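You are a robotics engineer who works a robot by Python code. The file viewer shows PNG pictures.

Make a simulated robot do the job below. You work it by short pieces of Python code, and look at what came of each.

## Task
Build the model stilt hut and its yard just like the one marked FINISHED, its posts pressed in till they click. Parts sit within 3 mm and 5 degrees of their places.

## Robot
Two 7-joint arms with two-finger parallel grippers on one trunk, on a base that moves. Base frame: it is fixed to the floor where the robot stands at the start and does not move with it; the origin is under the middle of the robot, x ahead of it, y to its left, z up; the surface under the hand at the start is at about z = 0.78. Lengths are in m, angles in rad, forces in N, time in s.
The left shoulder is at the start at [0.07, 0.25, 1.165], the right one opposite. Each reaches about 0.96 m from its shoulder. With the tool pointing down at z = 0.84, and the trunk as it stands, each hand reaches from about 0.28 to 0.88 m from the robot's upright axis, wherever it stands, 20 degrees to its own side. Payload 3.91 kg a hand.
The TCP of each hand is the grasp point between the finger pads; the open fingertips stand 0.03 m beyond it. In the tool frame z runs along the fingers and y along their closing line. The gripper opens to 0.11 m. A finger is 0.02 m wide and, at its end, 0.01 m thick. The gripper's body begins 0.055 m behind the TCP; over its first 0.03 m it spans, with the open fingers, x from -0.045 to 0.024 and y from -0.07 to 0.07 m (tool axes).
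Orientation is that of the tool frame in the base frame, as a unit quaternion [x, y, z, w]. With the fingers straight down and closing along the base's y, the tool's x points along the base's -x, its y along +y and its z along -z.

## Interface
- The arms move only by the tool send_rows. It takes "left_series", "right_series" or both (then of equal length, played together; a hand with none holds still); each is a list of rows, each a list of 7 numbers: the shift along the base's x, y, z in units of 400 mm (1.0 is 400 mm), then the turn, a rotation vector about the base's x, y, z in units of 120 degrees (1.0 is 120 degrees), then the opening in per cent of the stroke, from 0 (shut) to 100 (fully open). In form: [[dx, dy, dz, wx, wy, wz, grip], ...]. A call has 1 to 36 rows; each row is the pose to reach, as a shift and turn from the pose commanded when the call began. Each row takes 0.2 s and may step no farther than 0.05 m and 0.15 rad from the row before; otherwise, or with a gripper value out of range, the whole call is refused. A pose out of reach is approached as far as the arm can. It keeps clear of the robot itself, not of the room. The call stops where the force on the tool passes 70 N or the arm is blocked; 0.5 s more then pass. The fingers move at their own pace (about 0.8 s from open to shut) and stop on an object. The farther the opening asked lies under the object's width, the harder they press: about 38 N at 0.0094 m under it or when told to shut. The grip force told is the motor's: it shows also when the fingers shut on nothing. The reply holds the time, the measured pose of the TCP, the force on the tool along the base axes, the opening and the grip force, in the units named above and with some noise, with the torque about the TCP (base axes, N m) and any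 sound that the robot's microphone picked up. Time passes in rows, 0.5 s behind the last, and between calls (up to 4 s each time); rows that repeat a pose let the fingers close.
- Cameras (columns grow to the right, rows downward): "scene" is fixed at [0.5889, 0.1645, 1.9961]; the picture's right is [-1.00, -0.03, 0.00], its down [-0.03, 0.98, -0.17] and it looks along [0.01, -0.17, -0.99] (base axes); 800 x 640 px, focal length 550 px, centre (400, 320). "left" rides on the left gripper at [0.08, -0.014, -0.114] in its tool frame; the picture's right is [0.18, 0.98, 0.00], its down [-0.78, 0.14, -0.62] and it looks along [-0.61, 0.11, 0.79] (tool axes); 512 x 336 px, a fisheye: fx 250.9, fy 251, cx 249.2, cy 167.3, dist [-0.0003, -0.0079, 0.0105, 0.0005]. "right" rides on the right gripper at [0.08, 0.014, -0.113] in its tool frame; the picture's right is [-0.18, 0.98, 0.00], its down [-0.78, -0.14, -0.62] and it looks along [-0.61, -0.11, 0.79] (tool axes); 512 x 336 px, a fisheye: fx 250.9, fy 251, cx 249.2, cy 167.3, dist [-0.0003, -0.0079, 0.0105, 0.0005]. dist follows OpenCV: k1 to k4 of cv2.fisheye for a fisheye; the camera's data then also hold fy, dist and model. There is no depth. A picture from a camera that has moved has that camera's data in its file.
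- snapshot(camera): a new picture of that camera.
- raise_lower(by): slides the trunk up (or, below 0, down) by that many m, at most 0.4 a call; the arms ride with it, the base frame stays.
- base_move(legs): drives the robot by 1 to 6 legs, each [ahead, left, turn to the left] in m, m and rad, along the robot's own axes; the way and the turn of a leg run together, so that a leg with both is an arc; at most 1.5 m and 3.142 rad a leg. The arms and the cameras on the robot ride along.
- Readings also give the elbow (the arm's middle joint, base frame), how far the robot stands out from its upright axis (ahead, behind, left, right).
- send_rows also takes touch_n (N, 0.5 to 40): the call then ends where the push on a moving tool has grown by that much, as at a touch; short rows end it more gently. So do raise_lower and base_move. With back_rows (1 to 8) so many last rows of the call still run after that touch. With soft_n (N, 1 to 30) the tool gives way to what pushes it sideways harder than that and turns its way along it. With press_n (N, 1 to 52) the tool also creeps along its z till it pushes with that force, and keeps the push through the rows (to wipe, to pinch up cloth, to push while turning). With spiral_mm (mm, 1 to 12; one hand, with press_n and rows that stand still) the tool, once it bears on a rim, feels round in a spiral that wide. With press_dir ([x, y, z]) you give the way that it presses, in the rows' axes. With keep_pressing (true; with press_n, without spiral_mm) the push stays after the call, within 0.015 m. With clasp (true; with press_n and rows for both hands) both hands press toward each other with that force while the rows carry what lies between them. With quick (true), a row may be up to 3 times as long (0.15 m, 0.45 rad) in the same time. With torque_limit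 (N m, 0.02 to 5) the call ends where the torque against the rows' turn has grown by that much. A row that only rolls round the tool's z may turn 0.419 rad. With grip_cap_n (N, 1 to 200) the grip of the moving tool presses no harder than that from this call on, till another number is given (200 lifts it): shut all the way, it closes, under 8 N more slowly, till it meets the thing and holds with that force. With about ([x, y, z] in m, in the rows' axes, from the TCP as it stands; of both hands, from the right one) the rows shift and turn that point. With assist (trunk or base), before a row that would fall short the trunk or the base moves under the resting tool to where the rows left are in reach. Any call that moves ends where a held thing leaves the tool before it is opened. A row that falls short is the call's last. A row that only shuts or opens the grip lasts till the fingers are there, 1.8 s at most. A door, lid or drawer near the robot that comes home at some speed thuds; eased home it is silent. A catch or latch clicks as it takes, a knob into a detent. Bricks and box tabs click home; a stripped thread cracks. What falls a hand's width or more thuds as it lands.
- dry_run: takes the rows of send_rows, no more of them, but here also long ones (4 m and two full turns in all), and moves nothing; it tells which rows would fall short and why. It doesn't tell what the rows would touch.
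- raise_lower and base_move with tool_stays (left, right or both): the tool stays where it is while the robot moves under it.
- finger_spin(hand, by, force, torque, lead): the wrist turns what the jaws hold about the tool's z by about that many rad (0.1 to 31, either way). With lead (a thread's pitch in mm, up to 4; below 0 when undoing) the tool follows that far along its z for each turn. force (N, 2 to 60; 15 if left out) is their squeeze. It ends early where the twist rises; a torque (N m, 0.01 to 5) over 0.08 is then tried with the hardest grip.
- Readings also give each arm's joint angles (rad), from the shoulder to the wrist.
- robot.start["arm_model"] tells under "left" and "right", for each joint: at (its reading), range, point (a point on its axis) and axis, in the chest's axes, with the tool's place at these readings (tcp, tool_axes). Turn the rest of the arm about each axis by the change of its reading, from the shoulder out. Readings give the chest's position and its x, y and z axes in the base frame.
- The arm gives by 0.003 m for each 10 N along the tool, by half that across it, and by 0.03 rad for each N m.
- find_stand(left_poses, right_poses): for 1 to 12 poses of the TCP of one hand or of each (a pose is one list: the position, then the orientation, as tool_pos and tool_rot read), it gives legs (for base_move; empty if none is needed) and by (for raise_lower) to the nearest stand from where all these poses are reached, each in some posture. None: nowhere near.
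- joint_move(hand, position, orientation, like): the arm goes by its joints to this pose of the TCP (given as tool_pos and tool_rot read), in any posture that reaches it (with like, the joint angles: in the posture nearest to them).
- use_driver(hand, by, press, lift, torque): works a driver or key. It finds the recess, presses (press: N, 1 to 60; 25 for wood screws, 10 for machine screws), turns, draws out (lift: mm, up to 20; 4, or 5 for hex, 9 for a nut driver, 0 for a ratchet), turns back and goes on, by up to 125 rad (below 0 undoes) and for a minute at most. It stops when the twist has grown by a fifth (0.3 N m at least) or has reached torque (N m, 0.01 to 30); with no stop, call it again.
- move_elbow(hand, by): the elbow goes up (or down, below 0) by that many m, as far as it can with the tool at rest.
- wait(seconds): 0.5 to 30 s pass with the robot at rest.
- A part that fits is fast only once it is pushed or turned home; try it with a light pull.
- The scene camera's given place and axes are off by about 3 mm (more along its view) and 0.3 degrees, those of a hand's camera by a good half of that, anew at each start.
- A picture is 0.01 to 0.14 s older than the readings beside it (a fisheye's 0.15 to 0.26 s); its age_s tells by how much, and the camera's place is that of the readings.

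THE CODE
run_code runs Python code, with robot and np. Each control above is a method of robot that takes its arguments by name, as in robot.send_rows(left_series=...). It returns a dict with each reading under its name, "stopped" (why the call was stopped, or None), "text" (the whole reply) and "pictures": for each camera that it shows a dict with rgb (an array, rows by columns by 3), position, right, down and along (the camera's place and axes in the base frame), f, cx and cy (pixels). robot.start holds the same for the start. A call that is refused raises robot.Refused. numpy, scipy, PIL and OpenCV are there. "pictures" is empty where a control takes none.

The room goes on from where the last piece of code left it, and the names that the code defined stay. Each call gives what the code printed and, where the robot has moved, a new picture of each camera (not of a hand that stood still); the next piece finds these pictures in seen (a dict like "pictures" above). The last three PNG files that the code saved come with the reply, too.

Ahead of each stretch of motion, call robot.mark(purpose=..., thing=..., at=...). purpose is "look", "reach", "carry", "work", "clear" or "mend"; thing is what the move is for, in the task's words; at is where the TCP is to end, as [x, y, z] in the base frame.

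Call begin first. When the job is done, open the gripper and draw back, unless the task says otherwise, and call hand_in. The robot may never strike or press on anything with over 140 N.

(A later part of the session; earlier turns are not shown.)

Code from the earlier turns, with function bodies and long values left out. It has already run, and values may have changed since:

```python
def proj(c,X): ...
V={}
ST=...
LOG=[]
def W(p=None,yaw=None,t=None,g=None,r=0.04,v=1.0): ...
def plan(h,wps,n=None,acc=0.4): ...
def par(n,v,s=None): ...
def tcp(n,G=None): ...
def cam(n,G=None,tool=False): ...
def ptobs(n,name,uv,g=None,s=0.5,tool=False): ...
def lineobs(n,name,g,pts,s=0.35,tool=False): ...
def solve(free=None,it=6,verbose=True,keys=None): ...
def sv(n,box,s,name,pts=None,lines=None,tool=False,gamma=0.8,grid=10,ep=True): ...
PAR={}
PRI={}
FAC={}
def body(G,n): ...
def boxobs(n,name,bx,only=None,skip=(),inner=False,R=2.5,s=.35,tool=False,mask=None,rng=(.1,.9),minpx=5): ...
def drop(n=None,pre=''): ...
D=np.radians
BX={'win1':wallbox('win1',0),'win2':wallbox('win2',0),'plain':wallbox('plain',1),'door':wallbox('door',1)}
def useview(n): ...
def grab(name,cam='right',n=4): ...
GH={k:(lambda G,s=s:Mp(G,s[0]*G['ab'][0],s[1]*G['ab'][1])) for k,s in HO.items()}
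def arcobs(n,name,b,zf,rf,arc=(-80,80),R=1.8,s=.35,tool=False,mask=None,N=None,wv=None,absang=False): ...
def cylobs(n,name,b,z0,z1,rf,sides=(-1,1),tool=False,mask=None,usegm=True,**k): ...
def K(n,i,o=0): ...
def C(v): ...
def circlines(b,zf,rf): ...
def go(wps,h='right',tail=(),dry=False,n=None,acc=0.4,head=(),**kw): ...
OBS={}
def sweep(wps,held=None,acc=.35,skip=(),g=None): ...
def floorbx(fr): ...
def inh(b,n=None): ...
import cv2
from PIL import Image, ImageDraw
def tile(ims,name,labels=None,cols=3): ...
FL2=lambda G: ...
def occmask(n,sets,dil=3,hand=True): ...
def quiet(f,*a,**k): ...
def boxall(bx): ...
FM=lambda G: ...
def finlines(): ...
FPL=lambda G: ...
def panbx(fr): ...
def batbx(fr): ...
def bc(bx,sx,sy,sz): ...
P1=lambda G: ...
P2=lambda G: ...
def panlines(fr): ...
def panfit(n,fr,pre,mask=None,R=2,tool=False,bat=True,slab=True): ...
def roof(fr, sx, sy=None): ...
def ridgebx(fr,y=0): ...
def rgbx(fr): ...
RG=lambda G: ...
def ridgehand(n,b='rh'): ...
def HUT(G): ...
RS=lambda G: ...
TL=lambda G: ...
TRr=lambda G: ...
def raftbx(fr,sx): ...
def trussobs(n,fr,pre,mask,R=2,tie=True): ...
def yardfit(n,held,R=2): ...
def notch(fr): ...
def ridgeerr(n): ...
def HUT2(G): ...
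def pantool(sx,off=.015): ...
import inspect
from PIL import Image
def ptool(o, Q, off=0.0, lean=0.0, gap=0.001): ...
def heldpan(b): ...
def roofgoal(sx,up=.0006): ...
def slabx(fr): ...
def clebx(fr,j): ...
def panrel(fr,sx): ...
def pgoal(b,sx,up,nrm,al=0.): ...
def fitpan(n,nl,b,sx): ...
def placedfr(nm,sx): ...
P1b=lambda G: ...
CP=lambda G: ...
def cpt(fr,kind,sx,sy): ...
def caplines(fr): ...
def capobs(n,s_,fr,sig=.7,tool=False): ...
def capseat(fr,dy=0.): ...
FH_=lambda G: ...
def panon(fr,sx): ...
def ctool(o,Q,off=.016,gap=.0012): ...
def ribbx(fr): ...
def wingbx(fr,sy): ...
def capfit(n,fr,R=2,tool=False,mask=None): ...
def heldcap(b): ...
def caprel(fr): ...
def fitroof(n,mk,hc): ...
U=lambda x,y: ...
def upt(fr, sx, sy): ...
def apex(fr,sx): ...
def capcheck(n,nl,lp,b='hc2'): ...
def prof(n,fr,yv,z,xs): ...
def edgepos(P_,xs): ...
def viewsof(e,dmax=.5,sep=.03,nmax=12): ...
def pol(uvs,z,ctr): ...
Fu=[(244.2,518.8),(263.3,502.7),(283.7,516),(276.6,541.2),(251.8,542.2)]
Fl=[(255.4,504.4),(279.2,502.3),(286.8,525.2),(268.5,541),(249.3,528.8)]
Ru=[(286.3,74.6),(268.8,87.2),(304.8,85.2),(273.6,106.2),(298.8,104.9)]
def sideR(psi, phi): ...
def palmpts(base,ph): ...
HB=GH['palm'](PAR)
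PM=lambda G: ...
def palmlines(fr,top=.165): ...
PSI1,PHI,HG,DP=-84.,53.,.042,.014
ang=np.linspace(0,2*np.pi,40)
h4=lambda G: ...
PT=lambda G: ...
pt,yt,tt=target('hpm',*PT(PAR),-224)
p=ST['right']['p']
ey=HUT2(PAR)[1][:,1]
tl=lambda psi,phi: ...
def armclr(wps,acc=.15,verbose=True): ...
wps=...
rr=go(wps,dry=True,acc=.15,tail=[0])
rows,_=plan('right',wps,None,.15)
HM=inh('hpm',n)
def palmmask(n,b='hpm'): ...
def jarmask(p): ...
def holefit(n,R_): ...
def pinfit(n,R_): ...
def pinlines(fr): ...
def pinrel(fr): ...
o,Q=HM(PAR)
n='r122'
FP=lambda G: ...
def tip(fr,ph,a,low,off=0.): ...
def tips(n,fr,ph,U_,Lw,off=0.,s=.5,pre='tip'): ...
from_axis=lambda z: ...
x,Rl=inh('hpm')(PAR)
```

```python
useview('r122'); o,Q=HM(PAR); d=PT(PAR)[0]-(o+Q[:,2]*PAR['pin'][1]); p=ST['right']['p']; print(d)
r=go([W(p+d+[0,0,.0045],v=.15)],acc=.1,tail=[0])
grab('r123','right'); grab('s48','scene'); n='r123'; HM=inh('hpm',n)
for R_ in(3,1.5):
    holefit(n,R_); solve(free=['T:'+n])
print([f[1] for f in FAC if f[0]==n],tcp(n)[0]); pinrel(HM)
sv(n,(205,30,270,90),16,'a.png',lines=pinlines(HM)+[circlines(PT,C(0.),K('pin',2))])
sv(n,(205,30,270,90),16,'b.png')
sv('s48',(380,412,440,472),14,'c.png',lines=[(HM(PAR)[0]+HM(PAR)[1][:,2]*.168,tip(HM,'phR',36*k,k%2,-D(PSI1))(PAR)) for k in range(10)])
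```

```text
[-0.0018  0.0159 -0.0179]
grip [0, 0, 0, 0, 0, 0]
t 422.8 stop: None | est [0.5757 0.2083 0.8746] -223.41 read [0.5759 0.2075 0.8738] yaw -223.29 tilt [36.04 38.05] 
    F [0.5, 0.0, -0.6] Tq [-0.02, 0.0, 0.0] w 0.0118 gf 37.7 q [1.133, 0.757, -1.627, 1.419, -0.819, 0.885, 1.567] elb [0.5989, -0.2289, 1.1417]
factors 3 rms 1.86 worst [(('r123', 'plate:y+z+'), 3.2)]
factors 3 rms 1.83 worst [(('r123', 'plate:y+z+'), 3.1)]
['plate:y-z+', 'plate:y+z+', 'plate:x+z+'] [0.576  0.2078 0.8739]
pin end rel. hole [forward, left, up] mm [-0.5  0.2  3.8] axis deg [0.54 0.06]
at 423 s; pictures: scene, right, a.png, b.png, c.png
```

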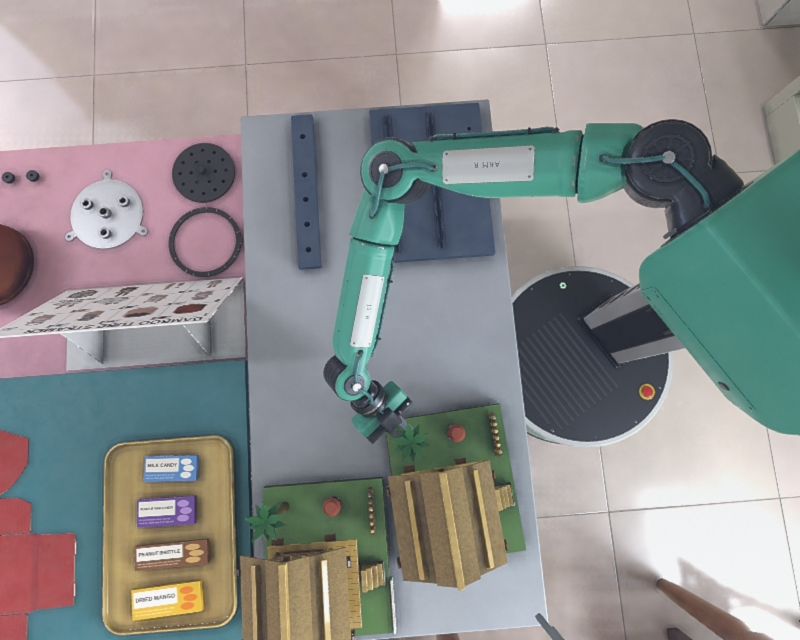

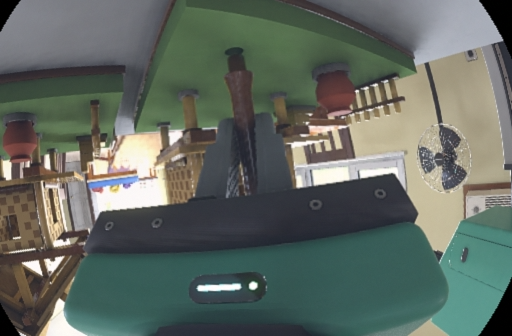

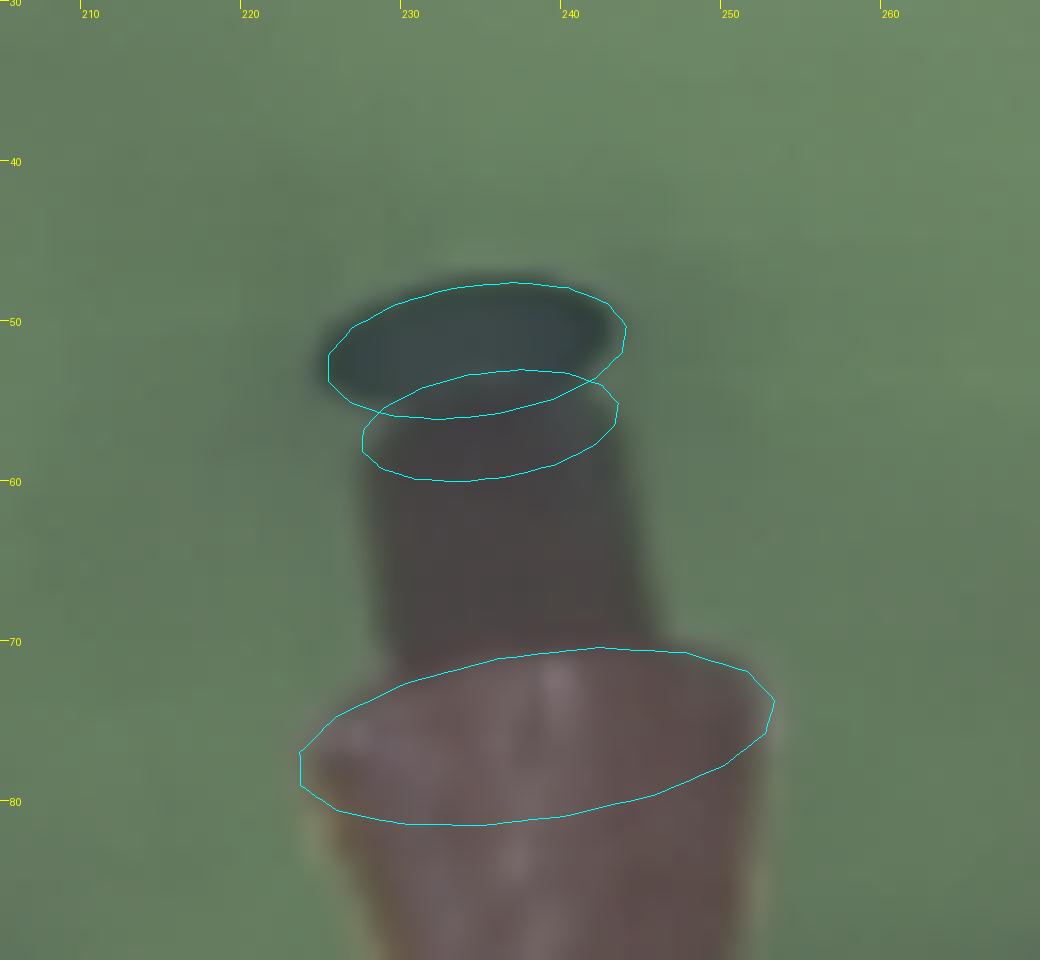

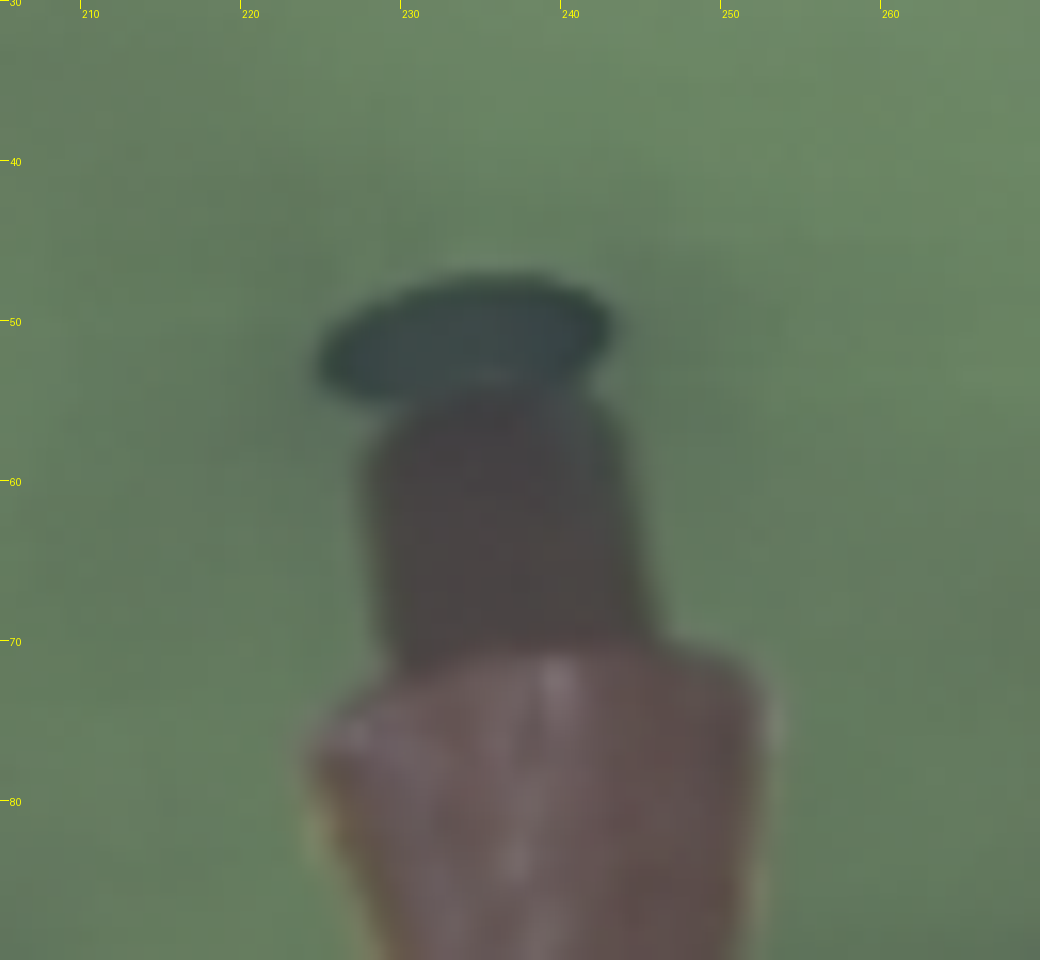

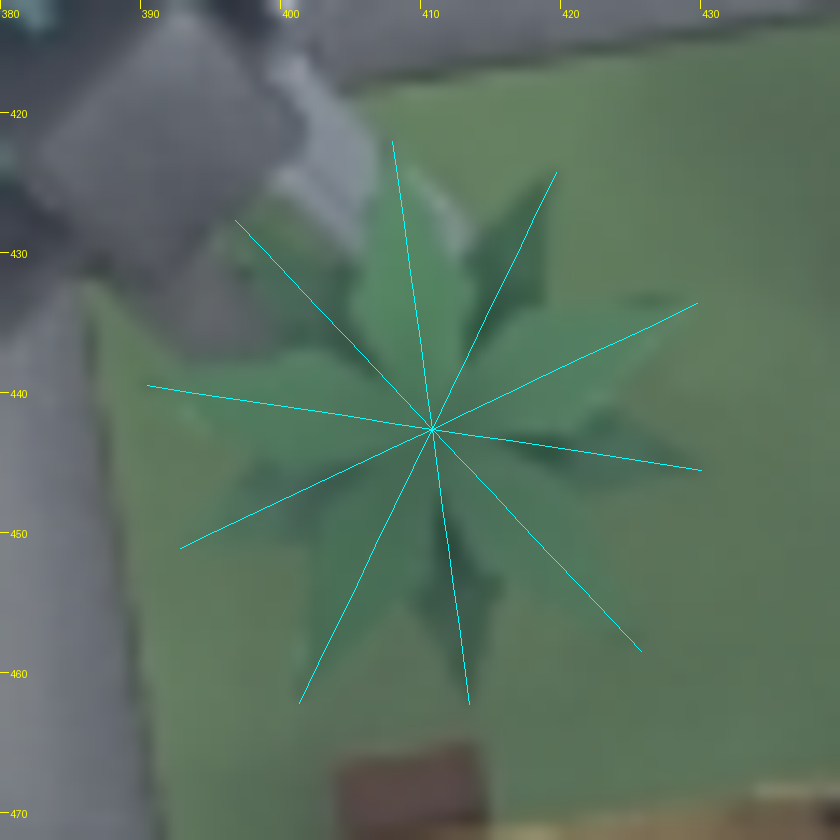

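```python
n='r123'; drop(n,'plate:y+z+'); ptobs(n,'hc',(234.1,51.2),GH['palm'],.3); solve(free=['T:'+n]); pinrel(HM)
useview(n); o,Q=HM(PAR); d=PT(PAR)[0]-(o+Q[:,2]*PAR['pin'][1]); p=ST['right']['p']; print(d)
robot.mark(purpose='carry',thing='palm',at=[float(x) for x in p+d+[0,0,-.0142]])
r=go([W(p+d+[0,0,.0015],v=.04,r=.0005),W(p+d+[0,0,-.0175],v=.055)],touch_n=4)
grab('r124','right'); sv('r124',(205,40,270,100),16,'a.png')
```

```text
factors 3 rms 0.82 worst []
pin end rel. hole [forward, left, up] mm [-1.2  0.5  4.5] axis deg [0.53 0.08]
[-0.0005  0.0011 -0.0045]
grip [0, 0, 0, 0, 0, 0, 0, 0, 0, 0]
t 424.2 stop: stopped in row 4 (right hand): the force on the tool changed by as much as was asked; the commanded pose now lies on the row's line, as far along as the tool got | est [0.5761 0.2074 0.8706] -223.29 read [0.5761 0.2074 0.8706] yaw -223.29 tilt [36.04 38.05] 
    F [0.1, 0.5, 0.4] Tq [-0.02, -0.01, 0.02] w 0.0118 gf 38.0 q [1.129, 0.752, -1.627, 1.412, -0.819, 0.883, 1.564] elb [0.6008, -0.229, 1.1386]
   > stopped in row 4 (right hand): the force on the tool changed by as much as was asked; the commanded pose now lies on the row's line, as far along as the tool got
at 424 s; pictures: scene, right, a.png
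```

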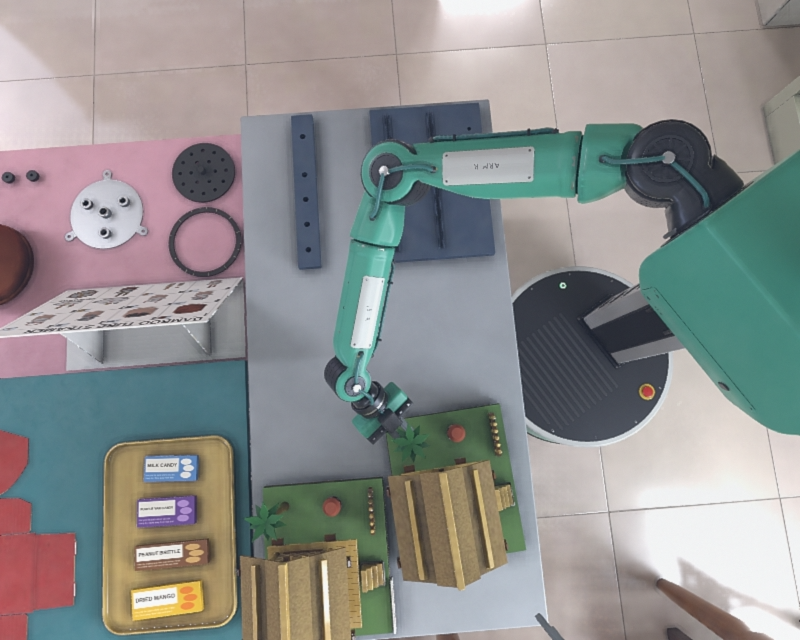

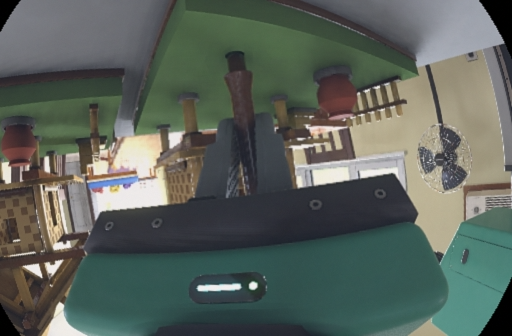

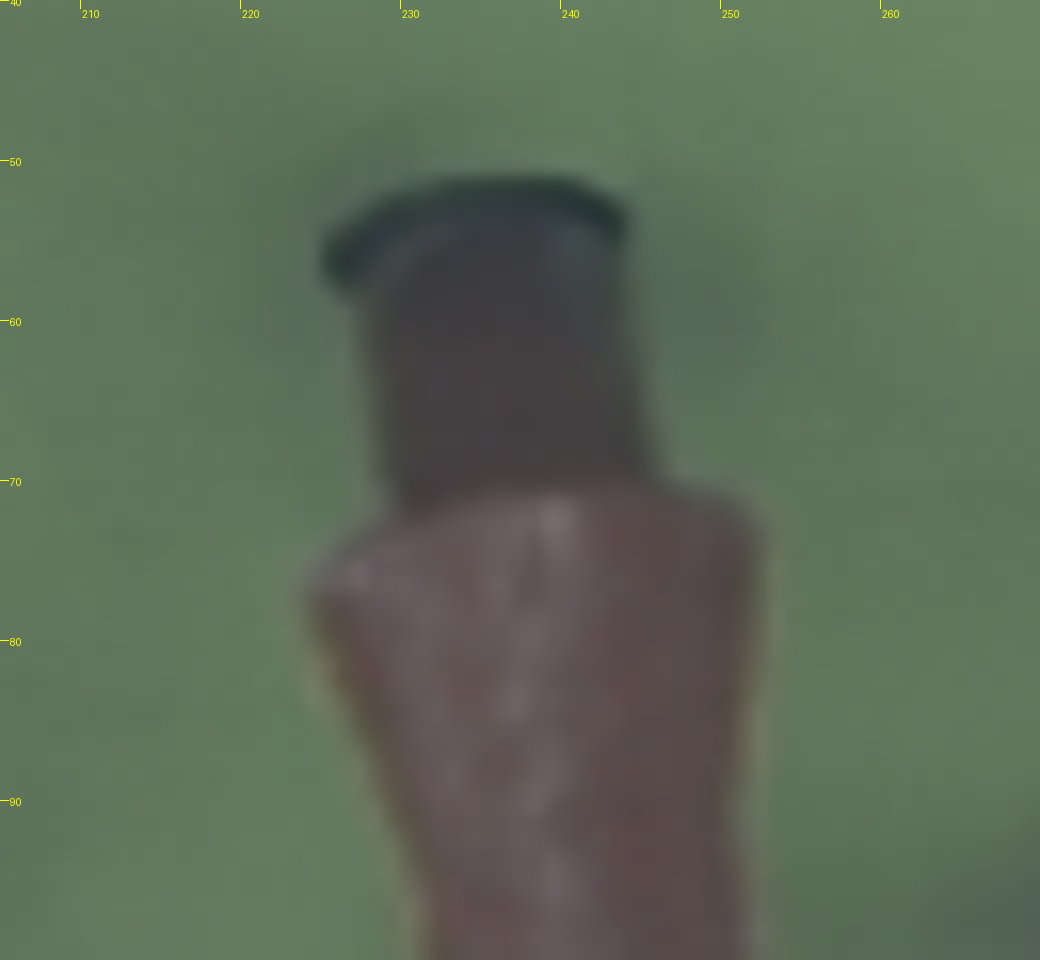

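```python
Qt=PT(PAR)[1]; p=ST['right']['p']; d=Qt@np.array([-.0024,-.0003,0])
r=go([W(p+d+[0,0,.0005],v=.03,r=0),W(p+d+[0,0,-.0175],v=.055)],touch_n=4)
grab('r125','right'); sv('r125',(205,40,270,100),16,'a.png')
```

```text
grip [0, 0, 0, 0, 0, 0, 0, 0, 0, 0]
t 426.9 stop: stopped in row 10 (right hand): the force on the tool changed by as much as was asked; the commanded pose now lies on the row's line, as far along as the tool got | est [0.5774 0.2057 0.8561] -223.29 read [0.5774 0.2057 0.8561] yaw -223.29 tilt [36.04 38.05] 
    F [0.6, -0.2, 0.1] Tq [-0.02, 0.04, 0.0] w 0.0116 gf 37.8 q [1.105, 0.74, -1.621, 1.381, -0.813, 0.888, 1.534] elb [0.5987, -0.2264, 1.1311]
   > stopped in row 10 (right hand): the force on the tool changed by as much as was asked; the commanded pose now lies on the row's line, as far along as the tool got
at 427 s; pictures: scene, right, a.png
```

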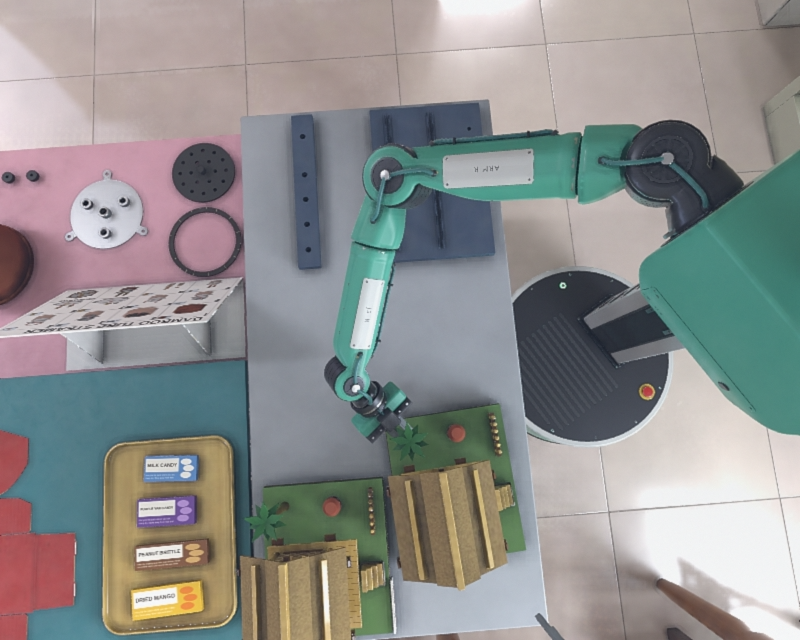

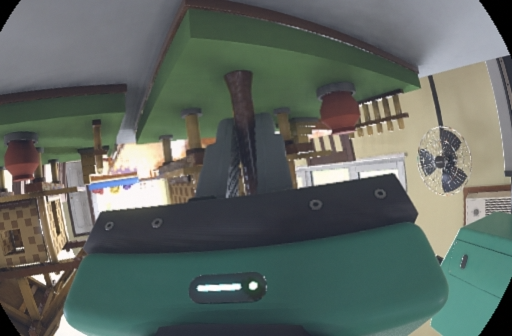

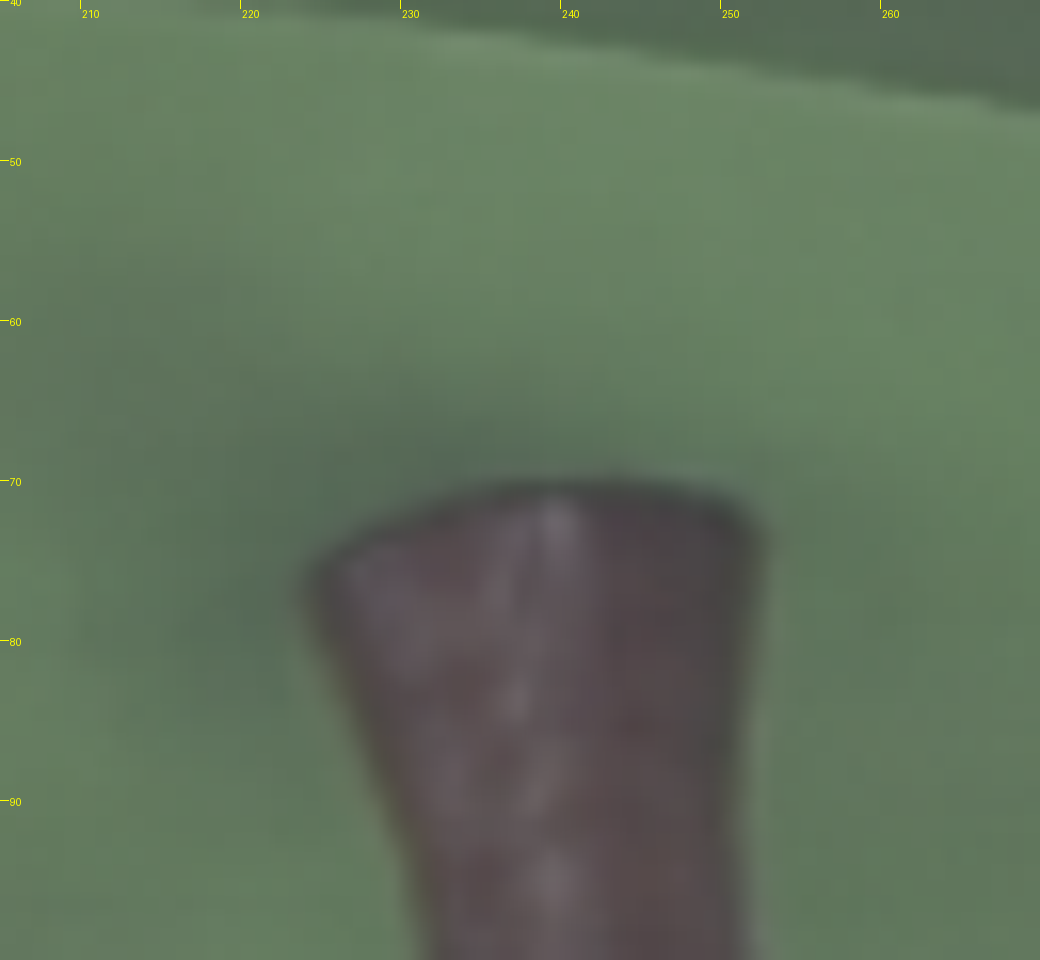

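```python
p=ST['right']['p']; hz2=PT(PAR)[1][:,0]
OBS['palm']=palmpts(PT(PAR)[0],-8); OBS['crown']=np.array([[HB[0]+.038*np.cos(a),HB[1]+.038*np.sin(a),HB[2]+z,0] for a in ang for z in(.15,.17,.19)])
wps=[W(p-hz2*.06,g=34,v=.45,r=.025),W(p-hz2*.11+[0,-.02,.06],g=100,v=.7)]
ST['right']['g']=32; sweep(wps); ST['right']['g']=0
rr=go(wps,head=[32],dry=True); assert 'every row' in rr['text']
robot.mark(purpose='clear',thing='palm',at=[float(x) for x in wps[-1]['p']])
r=go(wps,head=[32],tail=[100],acc=.3)
grab('r126','right',8); grab('s49','scene',8); grab('l126','left',8)
sv('s49',(235,395,535,640),4.5,'a.png')
Image.fromarray(V['r126']['rgb'][::-1,::-1].astype(np.uint8)).resize((1536,1008),Image.LANCZOS).save('b.png')
Image.fromarray(V['l126']['rgb'][::-1,::-1].astype(np.uint8)).resize((1536,1008),Image.LANCZOS).save('c.png')
```

```text
8 rows; nearest: [((0.012, 1), ('hand', 'palm')), ((0.022, 0), ('hand', 'crown')), ((0.025, 1), ('hand', 'plate')), ((0.027, 0), ('hand', 'beams')), ((0.039, 0), ('hand', 'floor'))]
8 rows: every row is in reach
grip [32, 32, 33, 34, 42, 61, 82, 96, 100, 100]
t 429.4 stop: None | est [0.6568 0.1096 0.9161] -223.29 read [0.6582 0.1089 0.9171] yaw -223.58 tilt [36.04 38.01] 
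    F [-0.5, 0.7, -0.4] Tq [0.03, 0.03, 0.01] w 0.1097 gf 0.1 q [1.159, 0.944, -1.56, 1.375, -0.756, 1.11, 1.452] elb [0.5972, -0.3025, 1.172]
at 429 s; pictures: scene, right, a.png, b.png, c.png
```

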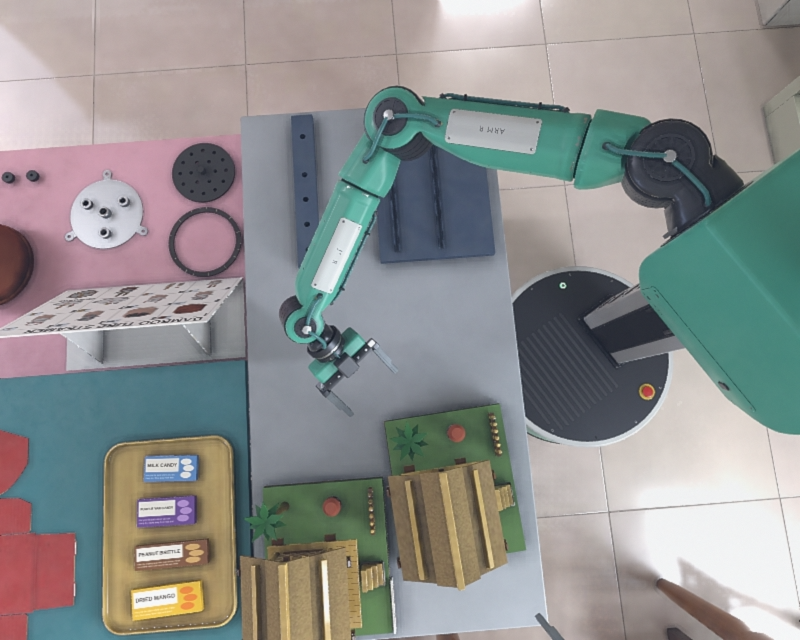

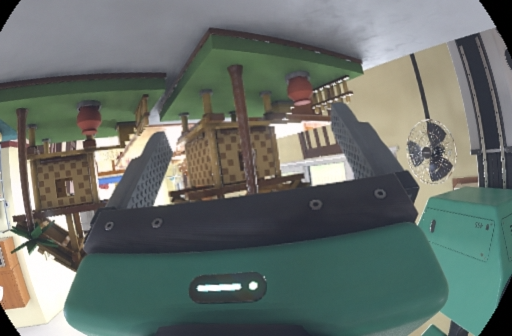

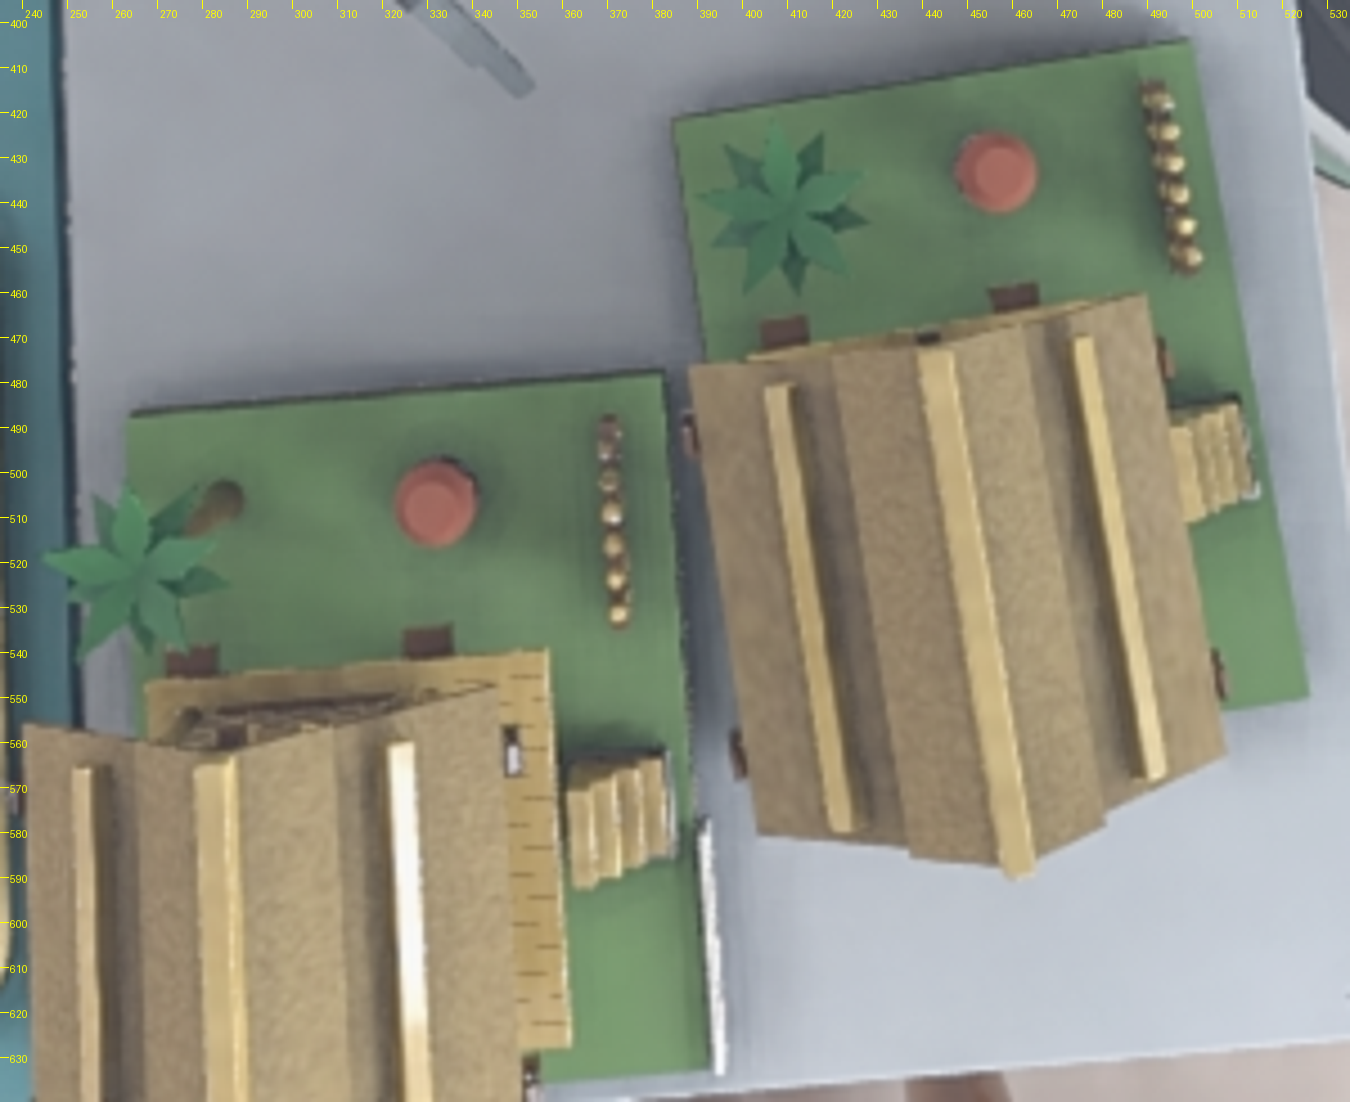

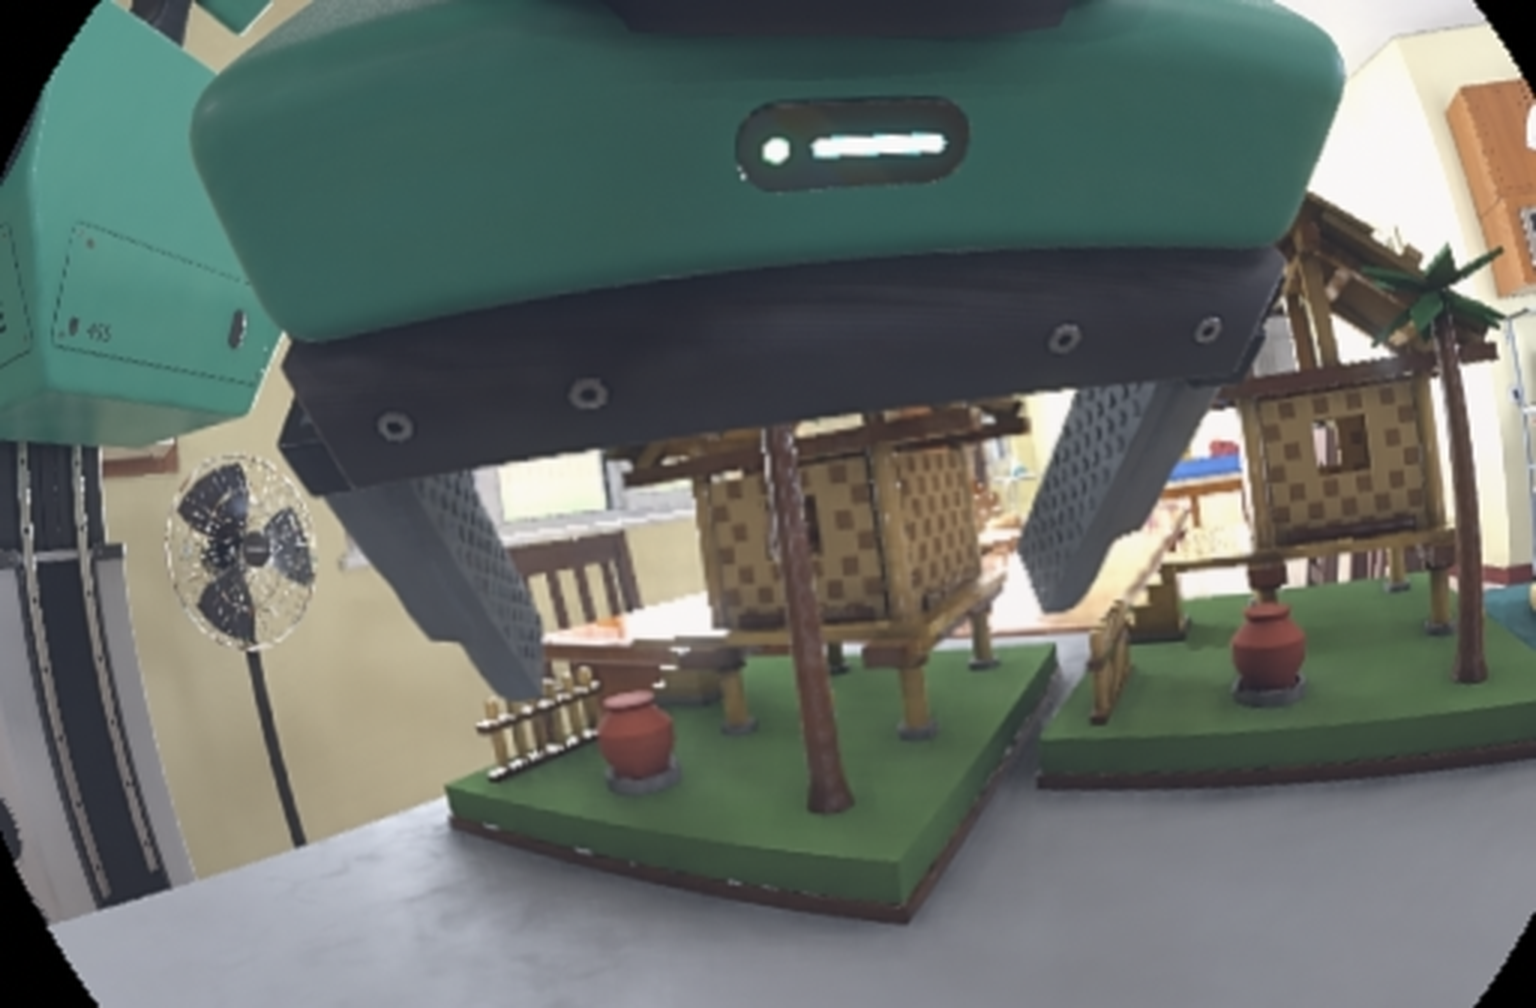

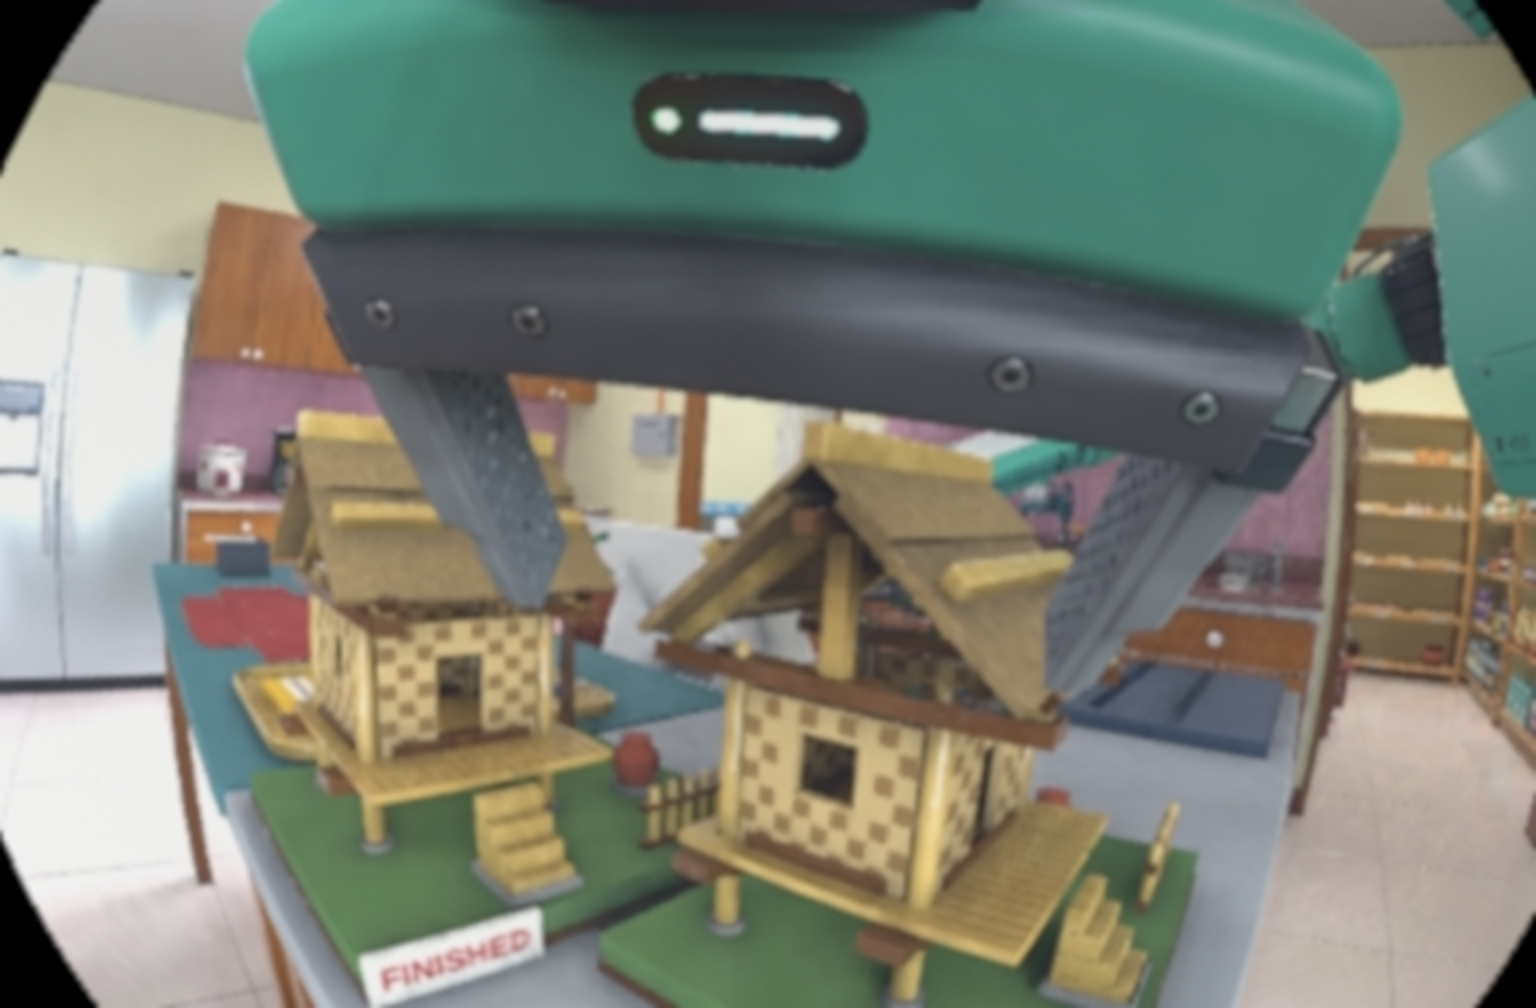

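```python
par('palmM',np.r_[PT(PAR)[0],0,0,0],[.001,.001,.0003,.05,.05,1e-4]); par('phM',[D(-8)],[.3]); PMM=lambda G:body(G,'palmM')
sv('s49',(380,412,440,472),14,'a.png',lines=[(PMM(PAR)[0]+[0,0,.168],tip(PMM,'phM',36*k,k%2)(PAR)) for k in range(10)])
def plan_view(n,fr,z,s=3000,box=(-.17,.1,-.195,.125)):
    o,Q=fr; xs=np.arange(box[1],box[0],-1/s); ys=np.arange(box[2],box[3],1/s); X,Y=np.meshgrid(xs,ys); uv=proj(cam(n),o+np.c_[X.ravel(),Y.ravel(),np.full(X.size,z)]@Q.T)
    return cv2.remap(np.asarray(V[n]['rgb']).astype(np.float32),(uv[:,0]-.5).reshape(X.shape).astype(np.float32),(uv[:,1]-.5).reshape(X.shape).astype(np.float32),cv2.INTER_CUBIC).clip(0,255).astype(np.uint8)
ims=[]
for fr in(FM(PAR),body(PAR,'M')):
    im=Image.fromarray(plan_view('s49',fr,.035,s=2300)); d=ImageDraw.Draw(im)
    for x,y in((-.054,-.143),(-.1347,-.1251),(-.128,0)): X=(.1-x)*2300; Y=(y+.195)*2300; d.line([X-60,Y,X+60,Y],fill=(0,255,255)); d.line([X,Y-60,X,Y+60],fill=(0,255,255))
    ims.append(np.asarray(im))
tile(ims,'b.png',cols=2)
s0=np.asarray(robot.start['pictures']['scene']['rgb']); tile([s0.astype(np.uint8),np.asarray(V['s49']['rgb']).astype(np.uint8)],'c.png',cols=2)
n='s49'; fr=capseat(HUT2); L=PAR['cpd'][0]
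for nm,yv,z in(('cap rib',np.linspace(-.003,.003,4),.0446),):
    e=[edgepos(prof(n,fr,yv,z,xs),xs) for xs in(np.linspace(-L-.003,-L+.005,41),np.linspace(L-.005,L+.005,51))]; print(nm,round((e[0]+L)*1e3,1),round((e[1]-L)*1e3,1))
for sx,nm in((1,'back'),(-1,'front')):
    fr=panon(HUT2,sx); res=[]
    for yv,z,L in((-sx*np.linspace(.02,.045,8),.0079,.0905),(np.linspace(-.003,.003,4),.018,.0826)):
        e=[edgepos(prof(n,fr,yv,z,xs),xs) for xs in(np.linspace(-L-.005,-L+.005,51),np.linspace(L-.005,L+.005,51))]; res.append((round(float(e[0]+L)*1e3,1),round(float(e[1]-L)*1e3,1)))
    print(nm,res)
print([(l.get('t'),[ln for ln in l.get('text','').split('\n') if 'click' in ln.lower() or 'thud' in ln.lower() or 'crack' in ln.lower()]) for l in LOG if any(w in l.get('text','').lower() for w in('click','thud','crack'))])
```

```text
cap rib -1.3 -0.8
back [(0.8, -0.6), (0.9, 3.2)]
front [(0.3, -1.7), (1.0, -1.1)]
[]
at 429 s; pictures: a.png, b.png, c.png
```

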